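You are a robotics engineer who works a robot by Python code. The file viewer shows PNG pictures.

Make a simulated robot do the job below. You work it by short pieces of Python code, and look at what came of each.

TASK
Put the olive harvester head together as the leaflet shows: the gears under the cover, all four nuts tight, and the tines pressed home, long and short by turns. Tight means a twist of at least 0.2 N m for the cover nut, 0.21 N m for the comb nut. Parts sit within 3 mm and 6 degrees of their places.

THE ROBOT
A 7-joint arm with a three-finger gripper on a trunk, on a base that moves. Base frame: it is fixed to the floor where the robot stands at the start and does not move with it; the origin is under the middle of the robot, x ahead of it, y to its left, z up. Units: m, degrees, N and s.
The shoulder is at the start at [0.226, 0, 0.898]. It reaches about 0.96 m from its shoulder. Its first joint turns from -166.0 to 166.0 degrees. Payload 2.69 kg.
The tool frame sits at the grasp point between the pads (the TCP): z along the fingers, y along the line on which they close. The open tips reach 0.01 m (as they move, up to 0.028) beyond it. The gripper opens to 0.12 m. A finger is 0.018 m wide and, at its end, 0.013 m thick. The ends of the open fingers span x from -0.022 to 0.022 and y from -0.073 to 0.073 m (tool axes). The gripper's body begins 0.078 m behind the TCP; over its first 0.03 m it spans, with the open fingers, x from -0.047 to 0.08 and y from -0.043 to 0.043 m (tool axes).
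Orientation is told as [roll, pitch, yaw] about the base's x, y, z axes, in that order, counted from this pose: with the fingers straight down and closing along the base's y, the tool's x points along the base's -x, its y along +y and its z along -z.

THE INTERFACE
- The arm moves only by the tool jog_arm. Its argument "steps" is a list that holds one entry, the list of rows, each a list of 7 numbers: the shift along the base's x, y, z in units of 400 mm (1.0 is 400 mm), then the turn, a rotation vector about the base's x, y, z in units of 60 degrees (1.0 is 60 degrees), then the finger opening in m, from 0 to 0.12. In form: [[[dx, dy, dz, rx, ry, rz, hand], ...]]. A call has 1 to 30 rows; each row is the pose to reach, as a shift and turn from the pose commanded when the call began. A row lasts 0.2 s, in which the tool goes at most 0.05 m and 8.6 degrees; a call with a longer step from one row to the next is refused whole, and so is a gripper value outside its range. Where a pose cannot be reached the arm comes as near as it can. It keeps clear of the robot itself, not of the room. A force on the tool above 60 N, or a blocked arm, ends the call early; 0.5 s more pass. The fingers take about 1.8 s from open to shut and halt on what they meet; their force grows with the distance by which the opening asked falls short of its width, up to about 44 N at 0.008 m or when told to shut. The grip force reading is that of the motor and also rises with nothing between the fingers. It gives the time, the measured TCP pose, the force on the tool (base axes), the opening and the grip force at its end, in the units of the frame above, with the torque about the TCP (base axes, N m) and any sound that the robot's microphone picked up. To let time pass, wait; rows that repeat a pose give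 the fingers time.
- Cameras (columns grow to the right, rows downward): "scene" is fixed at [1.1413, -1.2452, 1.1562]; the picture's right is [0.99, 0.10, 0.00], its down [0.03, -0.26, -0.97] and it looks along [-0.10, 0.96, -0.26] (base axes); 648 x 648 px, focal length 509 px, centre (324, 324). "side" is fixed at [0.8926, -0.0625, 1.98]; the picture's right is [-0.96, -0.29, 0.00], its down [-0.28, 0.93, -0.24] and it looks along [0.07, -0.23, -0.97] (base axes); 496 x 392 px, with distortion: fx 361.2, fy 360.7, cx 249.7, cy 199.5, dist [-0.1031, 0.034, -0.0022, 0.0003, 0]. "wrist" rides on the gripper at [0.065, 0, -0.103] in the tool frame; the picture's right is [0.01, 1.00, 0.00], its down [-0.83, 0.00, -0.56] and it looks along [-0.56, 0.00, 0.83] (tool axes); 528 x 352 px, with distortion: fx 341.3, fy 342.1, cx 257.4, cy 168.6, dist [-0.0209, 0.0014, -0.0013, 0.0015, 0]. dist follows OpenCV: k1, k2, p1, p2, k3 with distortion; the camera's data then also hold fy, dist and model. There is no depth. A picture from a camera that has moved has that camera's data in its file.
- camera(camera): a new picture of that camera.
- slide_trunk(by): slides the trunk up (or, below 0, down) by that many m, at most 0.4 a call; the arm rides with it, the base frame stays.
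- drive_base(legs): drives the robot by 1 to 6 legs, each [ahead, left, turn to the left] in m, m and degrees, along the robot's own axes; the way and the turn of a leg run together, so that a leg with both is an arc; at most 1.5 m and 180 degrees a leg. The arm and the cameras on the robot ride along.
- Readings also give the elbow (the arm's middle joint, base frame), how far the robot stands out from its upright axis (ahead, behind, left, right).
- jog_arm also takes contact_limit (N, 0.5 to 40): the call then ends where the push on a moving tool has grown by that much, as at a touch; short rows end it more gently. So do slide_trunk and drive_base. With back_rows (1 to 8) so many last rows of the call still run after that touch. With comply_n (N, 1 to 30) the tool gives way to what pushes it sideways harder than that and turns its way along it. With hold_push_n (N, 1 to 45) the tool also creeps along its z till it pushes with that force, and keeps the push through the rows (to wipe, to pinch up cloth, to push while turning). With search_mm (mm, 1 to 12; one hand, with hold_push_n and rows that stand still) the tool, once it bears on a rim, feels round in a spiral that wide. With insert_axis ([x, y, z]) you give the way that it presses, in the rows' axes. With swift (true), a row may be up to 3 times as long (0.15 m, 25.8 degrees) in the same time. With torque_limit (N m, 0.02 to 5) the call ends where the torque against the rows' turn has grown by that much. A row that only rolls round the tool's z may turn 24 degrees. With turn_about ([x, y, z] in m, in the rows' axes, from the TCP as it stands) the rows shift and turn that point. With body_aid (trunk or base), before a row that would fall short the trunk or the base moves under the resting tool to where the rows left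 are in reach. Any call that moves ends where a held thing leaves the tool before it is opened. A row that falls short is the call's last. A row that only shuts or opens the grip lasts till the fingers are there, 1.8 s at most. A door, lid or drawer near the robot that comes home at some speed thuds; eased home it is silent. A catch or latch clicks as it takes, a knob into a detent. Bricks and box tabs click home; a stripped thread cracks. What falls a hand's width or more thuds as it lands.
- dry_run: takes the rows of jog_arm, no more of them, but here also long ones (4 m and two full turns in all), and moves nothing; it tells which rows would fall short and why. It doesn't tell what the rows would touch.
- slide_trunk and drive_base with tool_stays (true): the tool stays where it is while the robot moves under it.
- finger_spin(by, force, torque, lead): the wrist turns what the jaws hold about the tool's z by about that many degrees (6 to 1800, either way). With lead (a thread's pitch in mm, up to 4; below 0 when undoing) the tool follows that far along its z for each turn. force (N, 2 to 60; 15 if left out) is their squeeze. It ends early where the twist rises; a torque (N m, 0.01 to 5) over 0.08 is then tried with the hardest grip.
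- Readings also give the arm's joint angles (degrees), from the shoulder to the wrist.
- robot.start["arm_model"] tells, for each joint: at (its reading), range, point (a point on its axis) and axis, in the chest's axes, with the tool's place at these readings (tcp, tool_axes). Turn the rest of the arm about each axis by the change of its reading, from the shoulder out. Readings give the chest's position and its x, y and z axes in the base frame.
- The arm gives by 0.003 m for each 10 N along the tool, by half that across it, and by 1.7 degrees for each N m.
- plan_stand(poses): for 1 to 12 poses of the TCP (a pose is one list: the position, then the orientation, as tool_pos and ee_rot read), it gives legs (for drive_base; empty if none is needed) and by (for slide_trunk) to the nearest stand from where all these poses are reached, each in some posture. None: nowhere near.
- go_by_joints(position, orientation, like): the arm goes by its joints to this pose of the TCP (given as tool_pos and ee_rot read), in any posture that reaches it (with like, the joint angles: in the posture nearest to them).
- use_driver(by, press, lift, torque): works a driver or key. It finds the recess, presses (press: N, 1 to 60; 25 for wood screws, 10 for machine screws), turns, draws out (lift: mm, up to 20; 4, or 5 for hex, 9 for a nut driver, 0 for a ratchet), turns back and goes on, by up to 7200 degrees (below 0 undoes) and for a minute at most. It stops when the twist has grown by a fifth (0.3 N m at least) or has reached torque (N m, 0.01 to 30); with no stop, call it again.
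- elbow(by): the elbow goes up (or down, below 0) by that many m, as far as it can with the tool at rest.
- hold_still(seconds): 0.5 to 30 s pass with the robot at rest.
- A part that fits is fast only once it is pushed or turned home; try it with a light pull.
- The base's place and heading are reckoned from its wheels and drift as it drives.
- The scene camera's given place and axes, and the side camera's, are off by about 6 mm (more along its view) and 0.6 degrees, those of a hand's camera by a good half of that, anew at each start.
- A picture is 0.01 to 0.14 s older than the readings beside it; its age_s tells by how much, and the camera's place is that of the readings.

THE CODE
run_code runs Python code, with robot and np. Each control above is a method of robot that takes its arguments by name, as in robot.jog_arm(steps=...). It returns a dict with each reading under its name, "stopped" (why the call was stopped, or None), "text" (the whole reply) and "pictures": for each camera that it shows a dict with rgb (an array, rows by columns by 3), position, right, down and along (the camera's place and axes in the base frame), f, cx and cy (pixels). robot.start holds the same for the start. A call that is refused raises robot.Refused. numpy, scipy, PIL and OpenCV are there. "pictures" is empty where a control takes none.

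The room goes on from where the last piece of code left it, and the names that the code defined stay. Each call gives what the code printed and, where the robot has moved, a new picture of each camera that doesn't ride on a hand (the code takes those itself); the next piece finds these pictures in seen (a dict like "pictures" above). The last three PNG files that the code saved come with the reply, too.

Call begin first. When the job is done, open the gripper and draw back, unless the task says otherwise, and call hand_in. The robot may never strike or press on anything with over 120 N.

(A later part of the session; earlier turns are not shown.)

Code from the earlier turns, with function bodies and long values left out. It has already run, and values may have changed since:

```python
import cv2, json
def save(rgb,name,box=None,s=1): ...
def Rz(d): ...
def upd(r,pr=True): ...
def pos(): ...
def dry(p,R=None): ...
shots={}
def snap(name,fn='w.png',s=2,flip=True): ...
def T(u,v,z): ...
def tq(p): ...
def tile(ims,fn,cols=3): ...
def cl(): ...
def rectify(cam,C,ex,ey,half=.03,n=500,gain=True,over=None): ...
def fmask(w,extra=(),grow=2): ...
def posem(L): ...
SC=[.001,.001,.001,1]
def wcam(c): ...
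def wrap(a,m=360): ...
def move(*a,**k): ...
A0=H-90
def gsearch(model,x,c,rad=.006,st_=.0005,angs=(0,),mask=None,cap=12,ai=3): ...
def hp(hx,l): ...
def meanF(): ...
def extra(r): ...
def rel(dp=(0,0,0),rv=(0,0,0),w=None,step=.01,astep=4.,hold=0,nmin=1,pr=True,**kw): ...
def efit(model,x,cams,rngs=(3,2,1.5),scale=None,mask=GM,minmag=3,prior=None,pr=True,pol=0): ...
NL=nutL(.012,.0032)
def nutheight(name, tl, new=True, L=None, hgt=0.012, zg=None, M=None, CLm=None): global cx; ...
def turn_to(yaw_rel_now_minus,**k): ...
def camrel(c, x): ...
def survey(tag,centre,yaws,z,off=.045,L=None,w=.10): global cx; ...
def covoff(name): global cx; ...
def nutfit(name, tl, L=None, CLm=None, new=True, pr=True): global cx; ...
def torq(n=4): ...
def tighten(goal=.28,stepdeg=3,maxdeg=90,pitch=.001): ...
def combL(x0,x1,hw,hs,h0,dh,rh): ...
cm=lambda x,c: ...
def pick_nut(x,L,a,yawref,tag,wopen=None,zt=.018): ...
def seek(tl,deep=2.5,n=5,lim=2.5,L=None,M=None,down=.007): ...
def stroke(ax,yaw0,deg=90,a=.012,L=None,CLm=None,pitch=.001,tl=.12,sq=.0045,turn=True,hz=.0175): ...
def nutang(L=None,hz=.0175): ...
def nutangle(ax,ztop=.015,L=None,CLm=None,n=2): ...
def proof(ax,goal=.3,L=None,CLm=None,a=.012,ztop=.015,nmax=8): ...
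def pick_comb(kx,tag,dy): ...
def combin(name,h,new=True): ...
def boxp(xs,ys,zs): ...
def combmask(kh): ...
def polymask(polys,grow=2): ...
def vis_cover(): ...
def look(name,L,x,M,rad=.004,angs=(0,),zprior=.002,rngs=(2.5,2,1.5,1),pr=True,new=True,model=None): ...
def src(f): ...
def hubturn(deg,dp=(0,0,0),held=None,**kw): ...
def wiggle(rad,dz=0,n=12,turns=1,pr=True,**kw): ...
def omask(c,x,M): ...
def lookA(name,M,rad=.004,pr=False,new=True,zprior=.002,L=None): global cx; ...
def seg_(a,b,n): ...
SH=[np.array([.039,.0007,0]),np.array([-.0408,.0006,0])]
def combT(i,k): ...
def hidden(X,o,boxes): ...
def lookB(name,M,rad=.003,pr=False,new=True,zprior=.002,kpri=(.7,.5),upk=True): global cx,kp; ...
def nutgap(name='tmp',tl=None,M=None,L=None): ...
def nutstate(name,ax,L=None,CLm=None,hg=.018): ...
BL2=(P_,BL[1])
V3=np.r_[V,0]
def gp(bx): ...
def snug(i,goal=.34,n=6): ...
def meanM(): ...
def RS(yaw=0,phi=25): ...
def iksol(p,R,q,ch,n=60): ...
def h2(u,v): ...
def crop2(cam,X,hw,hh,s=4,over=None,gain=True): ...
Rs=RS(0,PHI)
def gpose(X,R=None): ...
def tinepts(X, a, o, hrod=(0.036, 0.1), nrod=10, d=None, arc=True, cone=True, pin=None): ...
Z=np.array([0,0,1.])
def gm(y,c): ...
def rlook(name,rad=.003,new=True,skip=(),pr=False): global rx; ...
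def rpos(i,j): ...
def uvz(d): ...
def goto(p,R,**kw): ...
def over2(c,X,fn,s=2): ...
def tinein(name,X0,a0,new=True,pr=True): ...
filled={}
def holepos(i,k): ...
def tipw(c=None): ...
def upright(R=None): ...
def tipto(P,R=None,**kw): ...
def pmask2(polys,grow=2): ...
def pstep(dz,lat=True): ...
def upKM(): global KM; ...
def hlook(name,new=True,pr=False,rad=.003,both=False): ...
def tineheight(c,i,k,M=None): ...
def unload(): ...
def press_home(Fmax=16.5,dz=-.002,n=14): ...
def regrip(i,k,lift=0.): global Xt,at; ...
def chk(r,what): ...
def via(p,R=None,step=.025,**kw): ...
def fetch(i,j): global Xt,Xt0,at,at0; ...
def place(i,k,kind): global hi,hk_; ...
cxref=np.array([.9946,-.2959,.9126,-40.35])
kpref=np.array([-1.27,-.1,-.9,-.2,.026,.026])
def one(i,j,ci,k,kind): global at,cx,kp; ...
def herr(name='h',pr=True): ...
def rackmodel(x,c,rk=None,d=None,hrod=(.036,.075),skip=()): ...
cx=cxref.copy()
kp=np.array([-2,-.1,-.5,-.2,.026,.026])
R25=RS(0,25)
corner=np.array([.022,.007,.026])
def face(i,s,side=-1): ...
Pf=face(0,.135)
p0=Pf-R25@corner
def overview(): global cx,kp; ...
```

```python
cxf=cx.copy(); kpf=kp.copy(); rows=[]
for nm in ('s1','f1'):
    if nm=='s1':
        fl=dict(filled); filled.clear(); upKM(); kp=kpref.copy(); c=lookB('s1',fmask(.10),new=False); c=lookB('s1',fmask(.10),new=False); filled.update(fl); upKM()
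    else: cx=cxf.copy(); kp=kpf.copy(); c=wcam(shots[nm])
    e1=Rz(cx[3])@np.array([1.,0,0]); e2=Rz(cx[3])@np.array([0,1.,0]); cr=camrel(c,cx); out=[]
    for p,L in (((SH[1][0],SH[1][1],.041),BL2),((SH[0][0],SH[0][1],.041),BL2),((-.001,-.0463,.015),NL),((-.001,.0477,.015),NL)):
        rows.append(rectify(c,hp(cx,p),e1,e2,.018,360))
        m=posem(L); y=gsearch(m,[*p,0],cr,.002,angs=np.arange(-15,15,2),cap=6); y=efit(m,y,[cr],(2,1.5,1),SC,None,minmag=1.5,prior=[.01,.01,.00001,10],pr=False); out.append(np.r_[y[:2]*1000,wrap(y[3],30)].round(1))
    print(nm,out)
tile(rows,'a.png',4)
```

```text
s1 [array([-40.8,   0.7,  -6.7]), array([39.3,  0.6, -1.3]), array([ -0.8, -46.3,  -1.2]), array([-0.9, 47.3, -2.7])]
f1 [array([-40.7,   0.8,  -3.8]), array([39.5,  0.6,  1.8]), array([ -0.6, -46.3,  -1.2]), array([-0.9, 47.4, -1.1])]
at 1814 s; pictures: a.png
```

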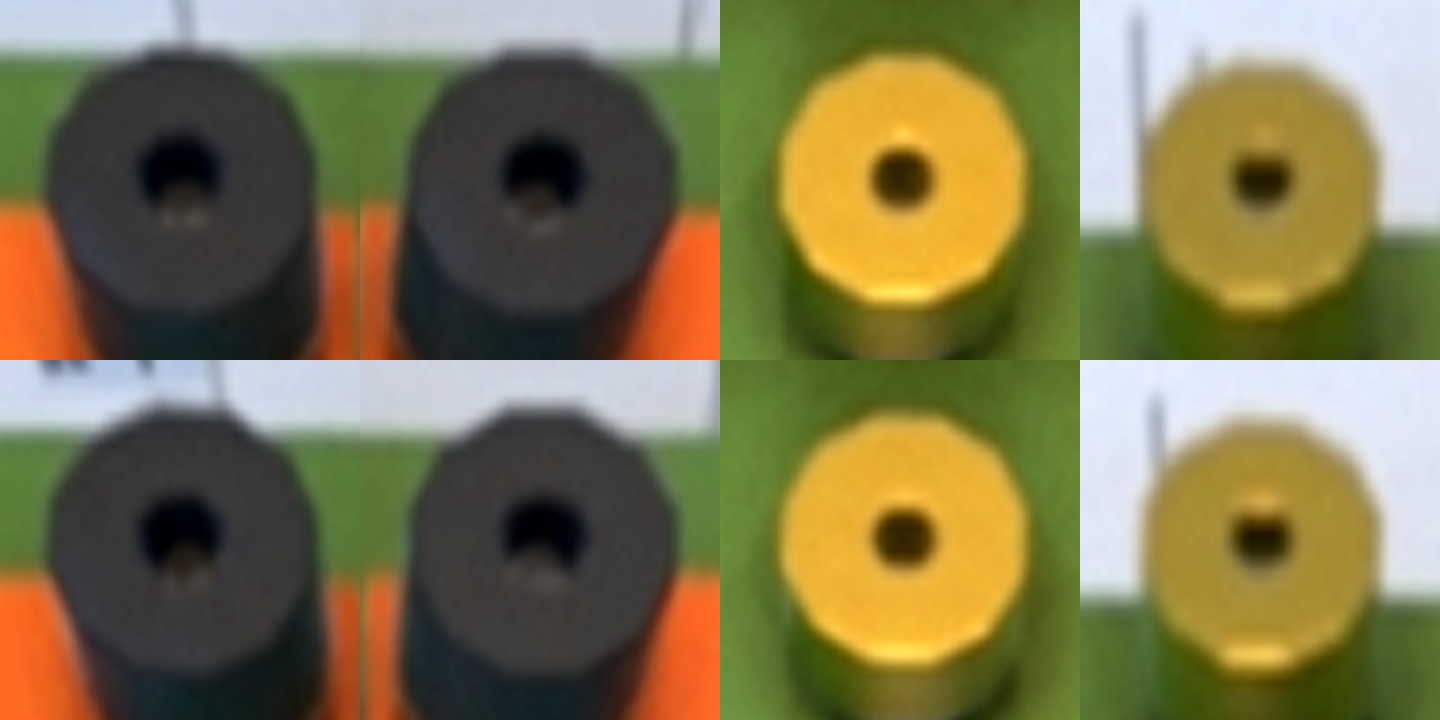

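```python
ims=[]
for i,u in ((0,.665),(1,.385)):
    hi=i
    via(T(u if i==0 else .43,.05,1.02),Rs,w=.10); via(T(u,.055,.965),Rs,step=.012,hold=2,contact_limit=4); cl()
    cx=cxf.copy(); kp=kpf.copy(); c=hlook('e%d'%i,rad=.004); c=hlook('e%d'%i,new=False)
    print([tineheight(c,i,k).round(1).tolist() for k in range(5)])
    ims.append(crop2(c,holepos(i,2)+Z*.012,160,50,5))
save(np.vstack(ims),'a.png')
```

```text
q [83.1, 88.7, -90.2, 131.5, -160.8, 50.3, 76.0] elb [ 0.9105 -0.44    1.0202] tcp [0.665  0.0553 0.9652] {}
[[0.4, 0.3, 0.1], [0.4, 0.0, 0.5], [0.3, 0.4, 0.2], [0.1, -0.0, 0.8], [-0.0, 0.3, 0.4]]
  q [37.2, 94.8, -91.2, 127.1, -161.9, 88.4, 93.6] elb [ 0.7455 -0.2093  1.0484] tcp [0.3856 0.055  0.9631] {'tines': (0.052, 'grip')}
[[0.2, 0.2, 0.3], [0.3, -0.1, -0.3], [0.2, 0.3, 0.3], [0.2, -0.0, -0.2], [0.2, 0.4, 0.7]]
at 1824 s; pictures: scene, side, a.png
```

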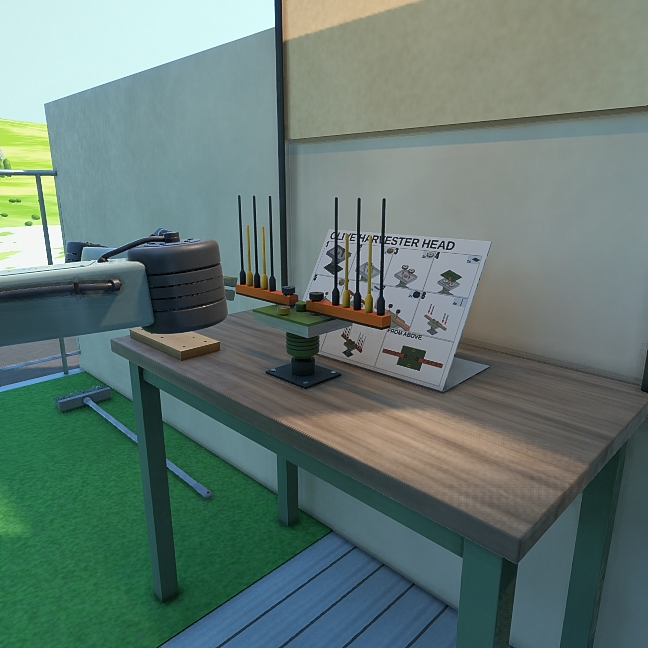

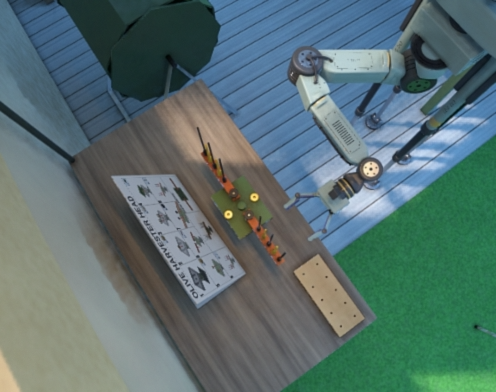

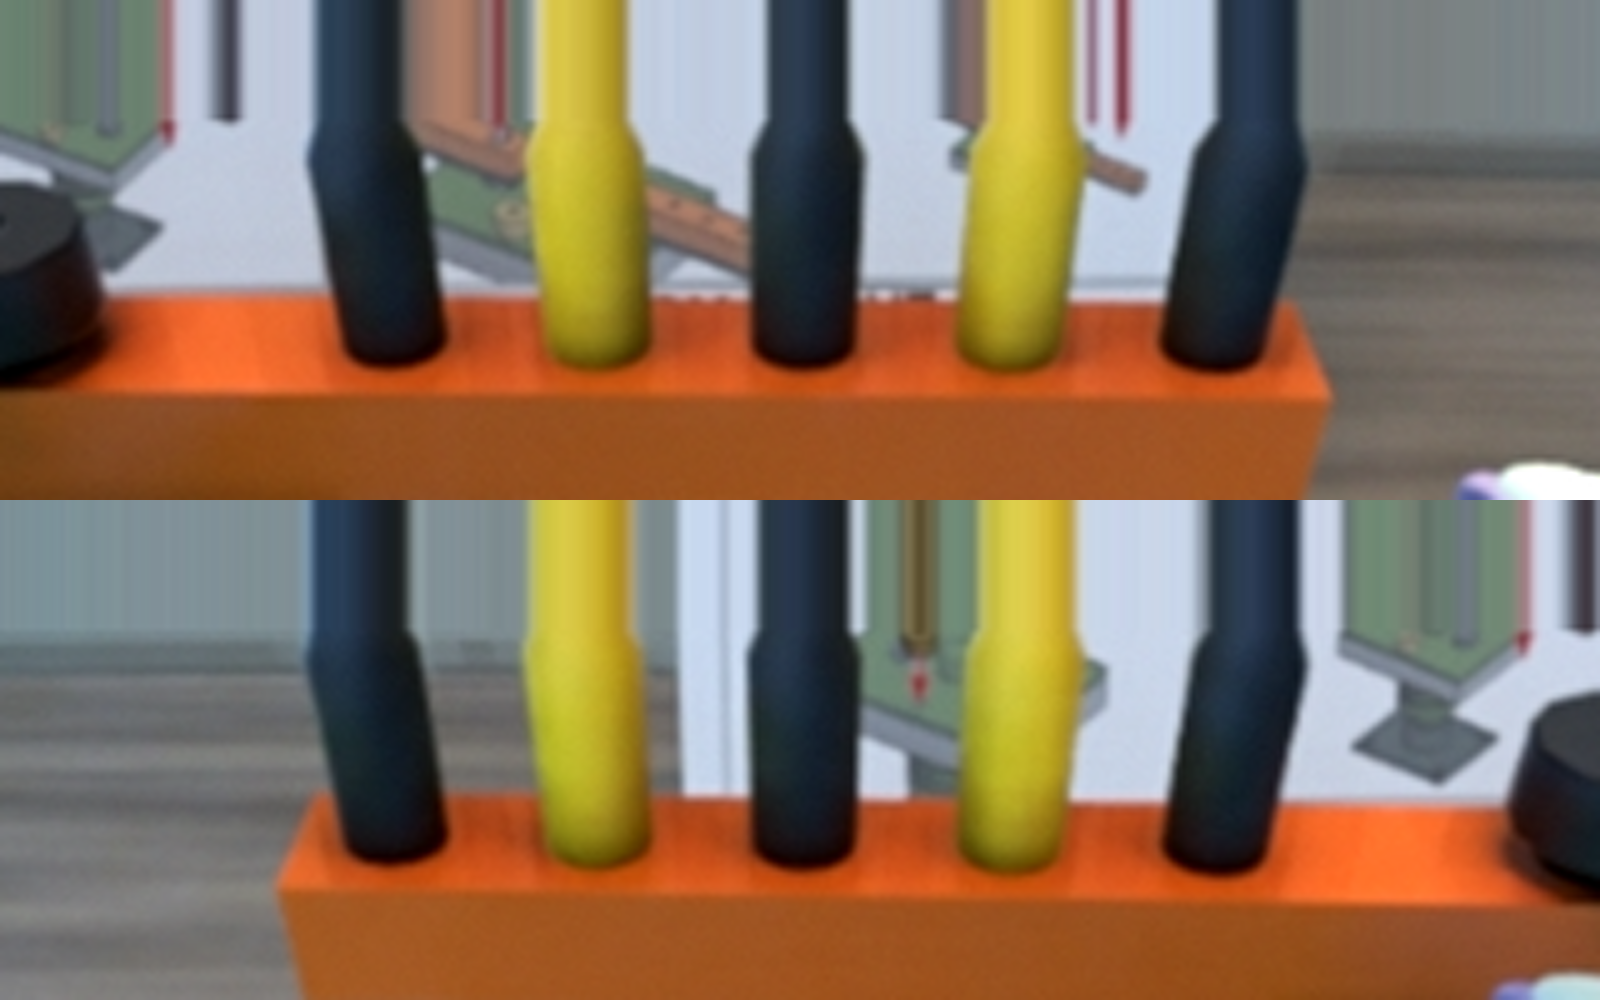

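```python
via(T(.36,.01,1.03),R25,w=.10,step=.015)
r=upd(robot.drive_base(legs=[[-.15,0,0]])); extra(r); cl()
r=upd(robot.hold_still(seconds=3)); extra(r)
p=robot.camera(camera='scene')['pictures']['scene']; save(cv2.resize(p['rgb'][175:405,110:500],None,fx=3.5,fy=3.5,interpolation=cv2.INTER_CUBIC),'a.png')
```

```text
t 1831.6 uvz [ 0.3596 -0.1225  1.0288] rot [-0.4, 64.9, -130.4] F [0.3, -0.6, 0.2] M [-0.01, 0.01, 0.0] w 0.0999 g 0.0 | stop: stopped in leg 1: the robot was blocked (the scanner: something stands
   >> ['stops so far: 1']
  q [33.0, 99.3, -75.7, 126.9, -139.3, 97.2, 87.3] elb [ 0.7206 -0.3341  1.0833] tcp [ 0.3596 -0.1225  1.0288] {}
t 1834.6 uvz [ 0.3596 -0.1225  1.0288] rot [-0.4, 64.9, -130.4] F [-0.06, 0.09, -0.09] M [-0.04, 0.01, 0.03] w 0.0999 g 0.0 | stop: None
   >> ['stops so far: 1']
at 1835 s; pictures: scene, side, a.png
```

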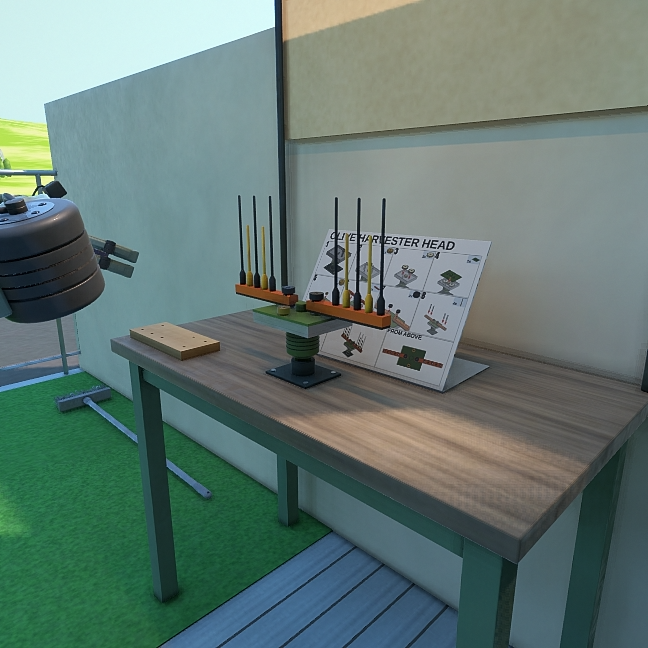

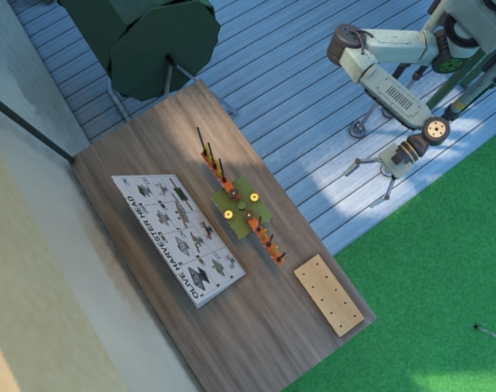

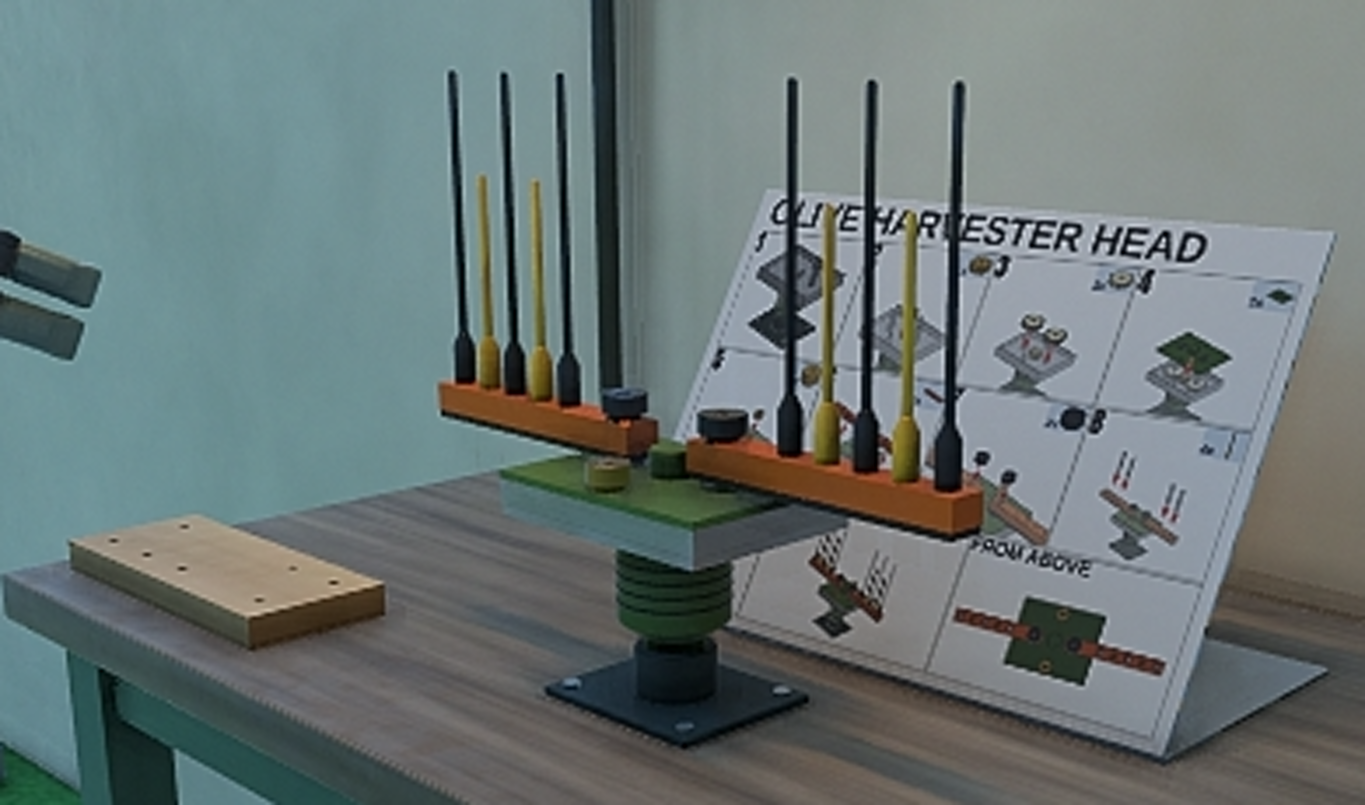

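```python
r=upd(robot.drive_base(legs=[[.06,0,0]])); print(r['text']); cl()
```

```text
t 1835.9 uvz [ 0.3616 -0.062   1.0292] rot [-0.4, 64.9, -130.4] F [0.6, 0.7, 0.5] M [-0.02, -0.02, -0.03] w 0.0999 g 0.0 | stop: None
t: 1835.9
tool_pos: [0.7189, -0.3654, 1.0292]
ee_rot: [-0.4, 64.9, -130.4]
contact_force: [0.6, 0.7, 0.5]
moment: [-0.02, -0.02, -0.03]
width: 0.0999
grasp_force: 0.0
joint angles: [33.0, 99.3, -75.7, 126.9, -139.3, 97.2, 87.3]
elbow: [0.8564, -0.7581, 1.0843]
trunk travel left (down, up): [-0.594, 0.019]
robot x, y, heading: [0.3796, -1.0661, 49.8]
stands out: [0.779, 0.306, 0.306, 0.306]
chest position: [0.463, -0.9709, 1.0175]
chest axes: [[0.6466, 0.7628, -0.0004], [-0.7628, 0.6466, 0.0], [0.0002, 0.0003, 1.0]]
stops so far: 1
  q [33.0, 99.3, -75.7, 126.9, -139.3, 97.2, 87.3] elb [ 0.7198 -0.2736  1.0843] tcp [ 0.3616 -0.062   1.0292] {}
at 1836 s; pictures: scene, side
```

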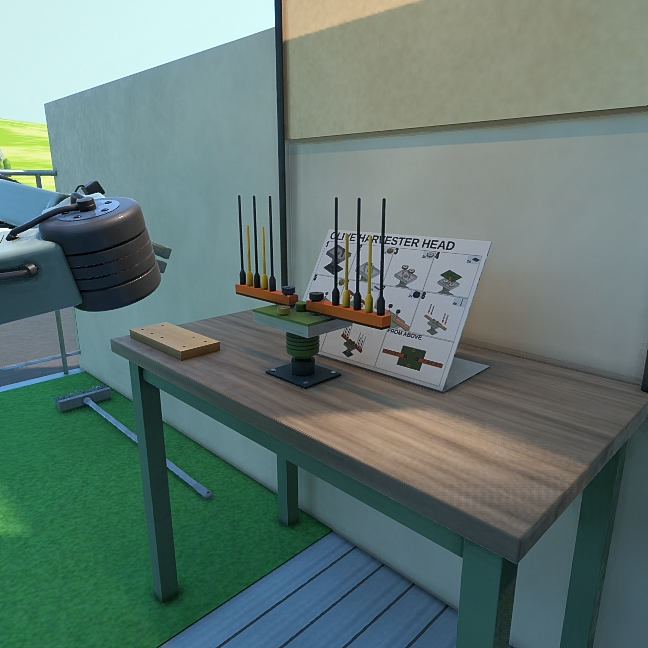

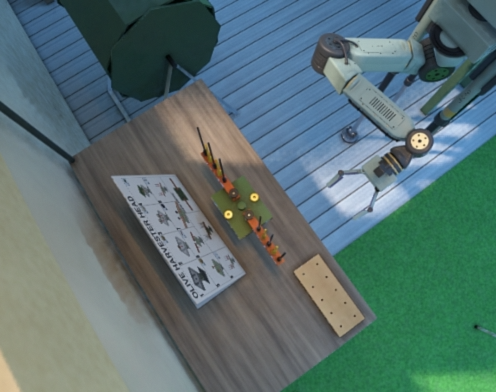

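Request:
hand_in()

```text
Handed in.
```

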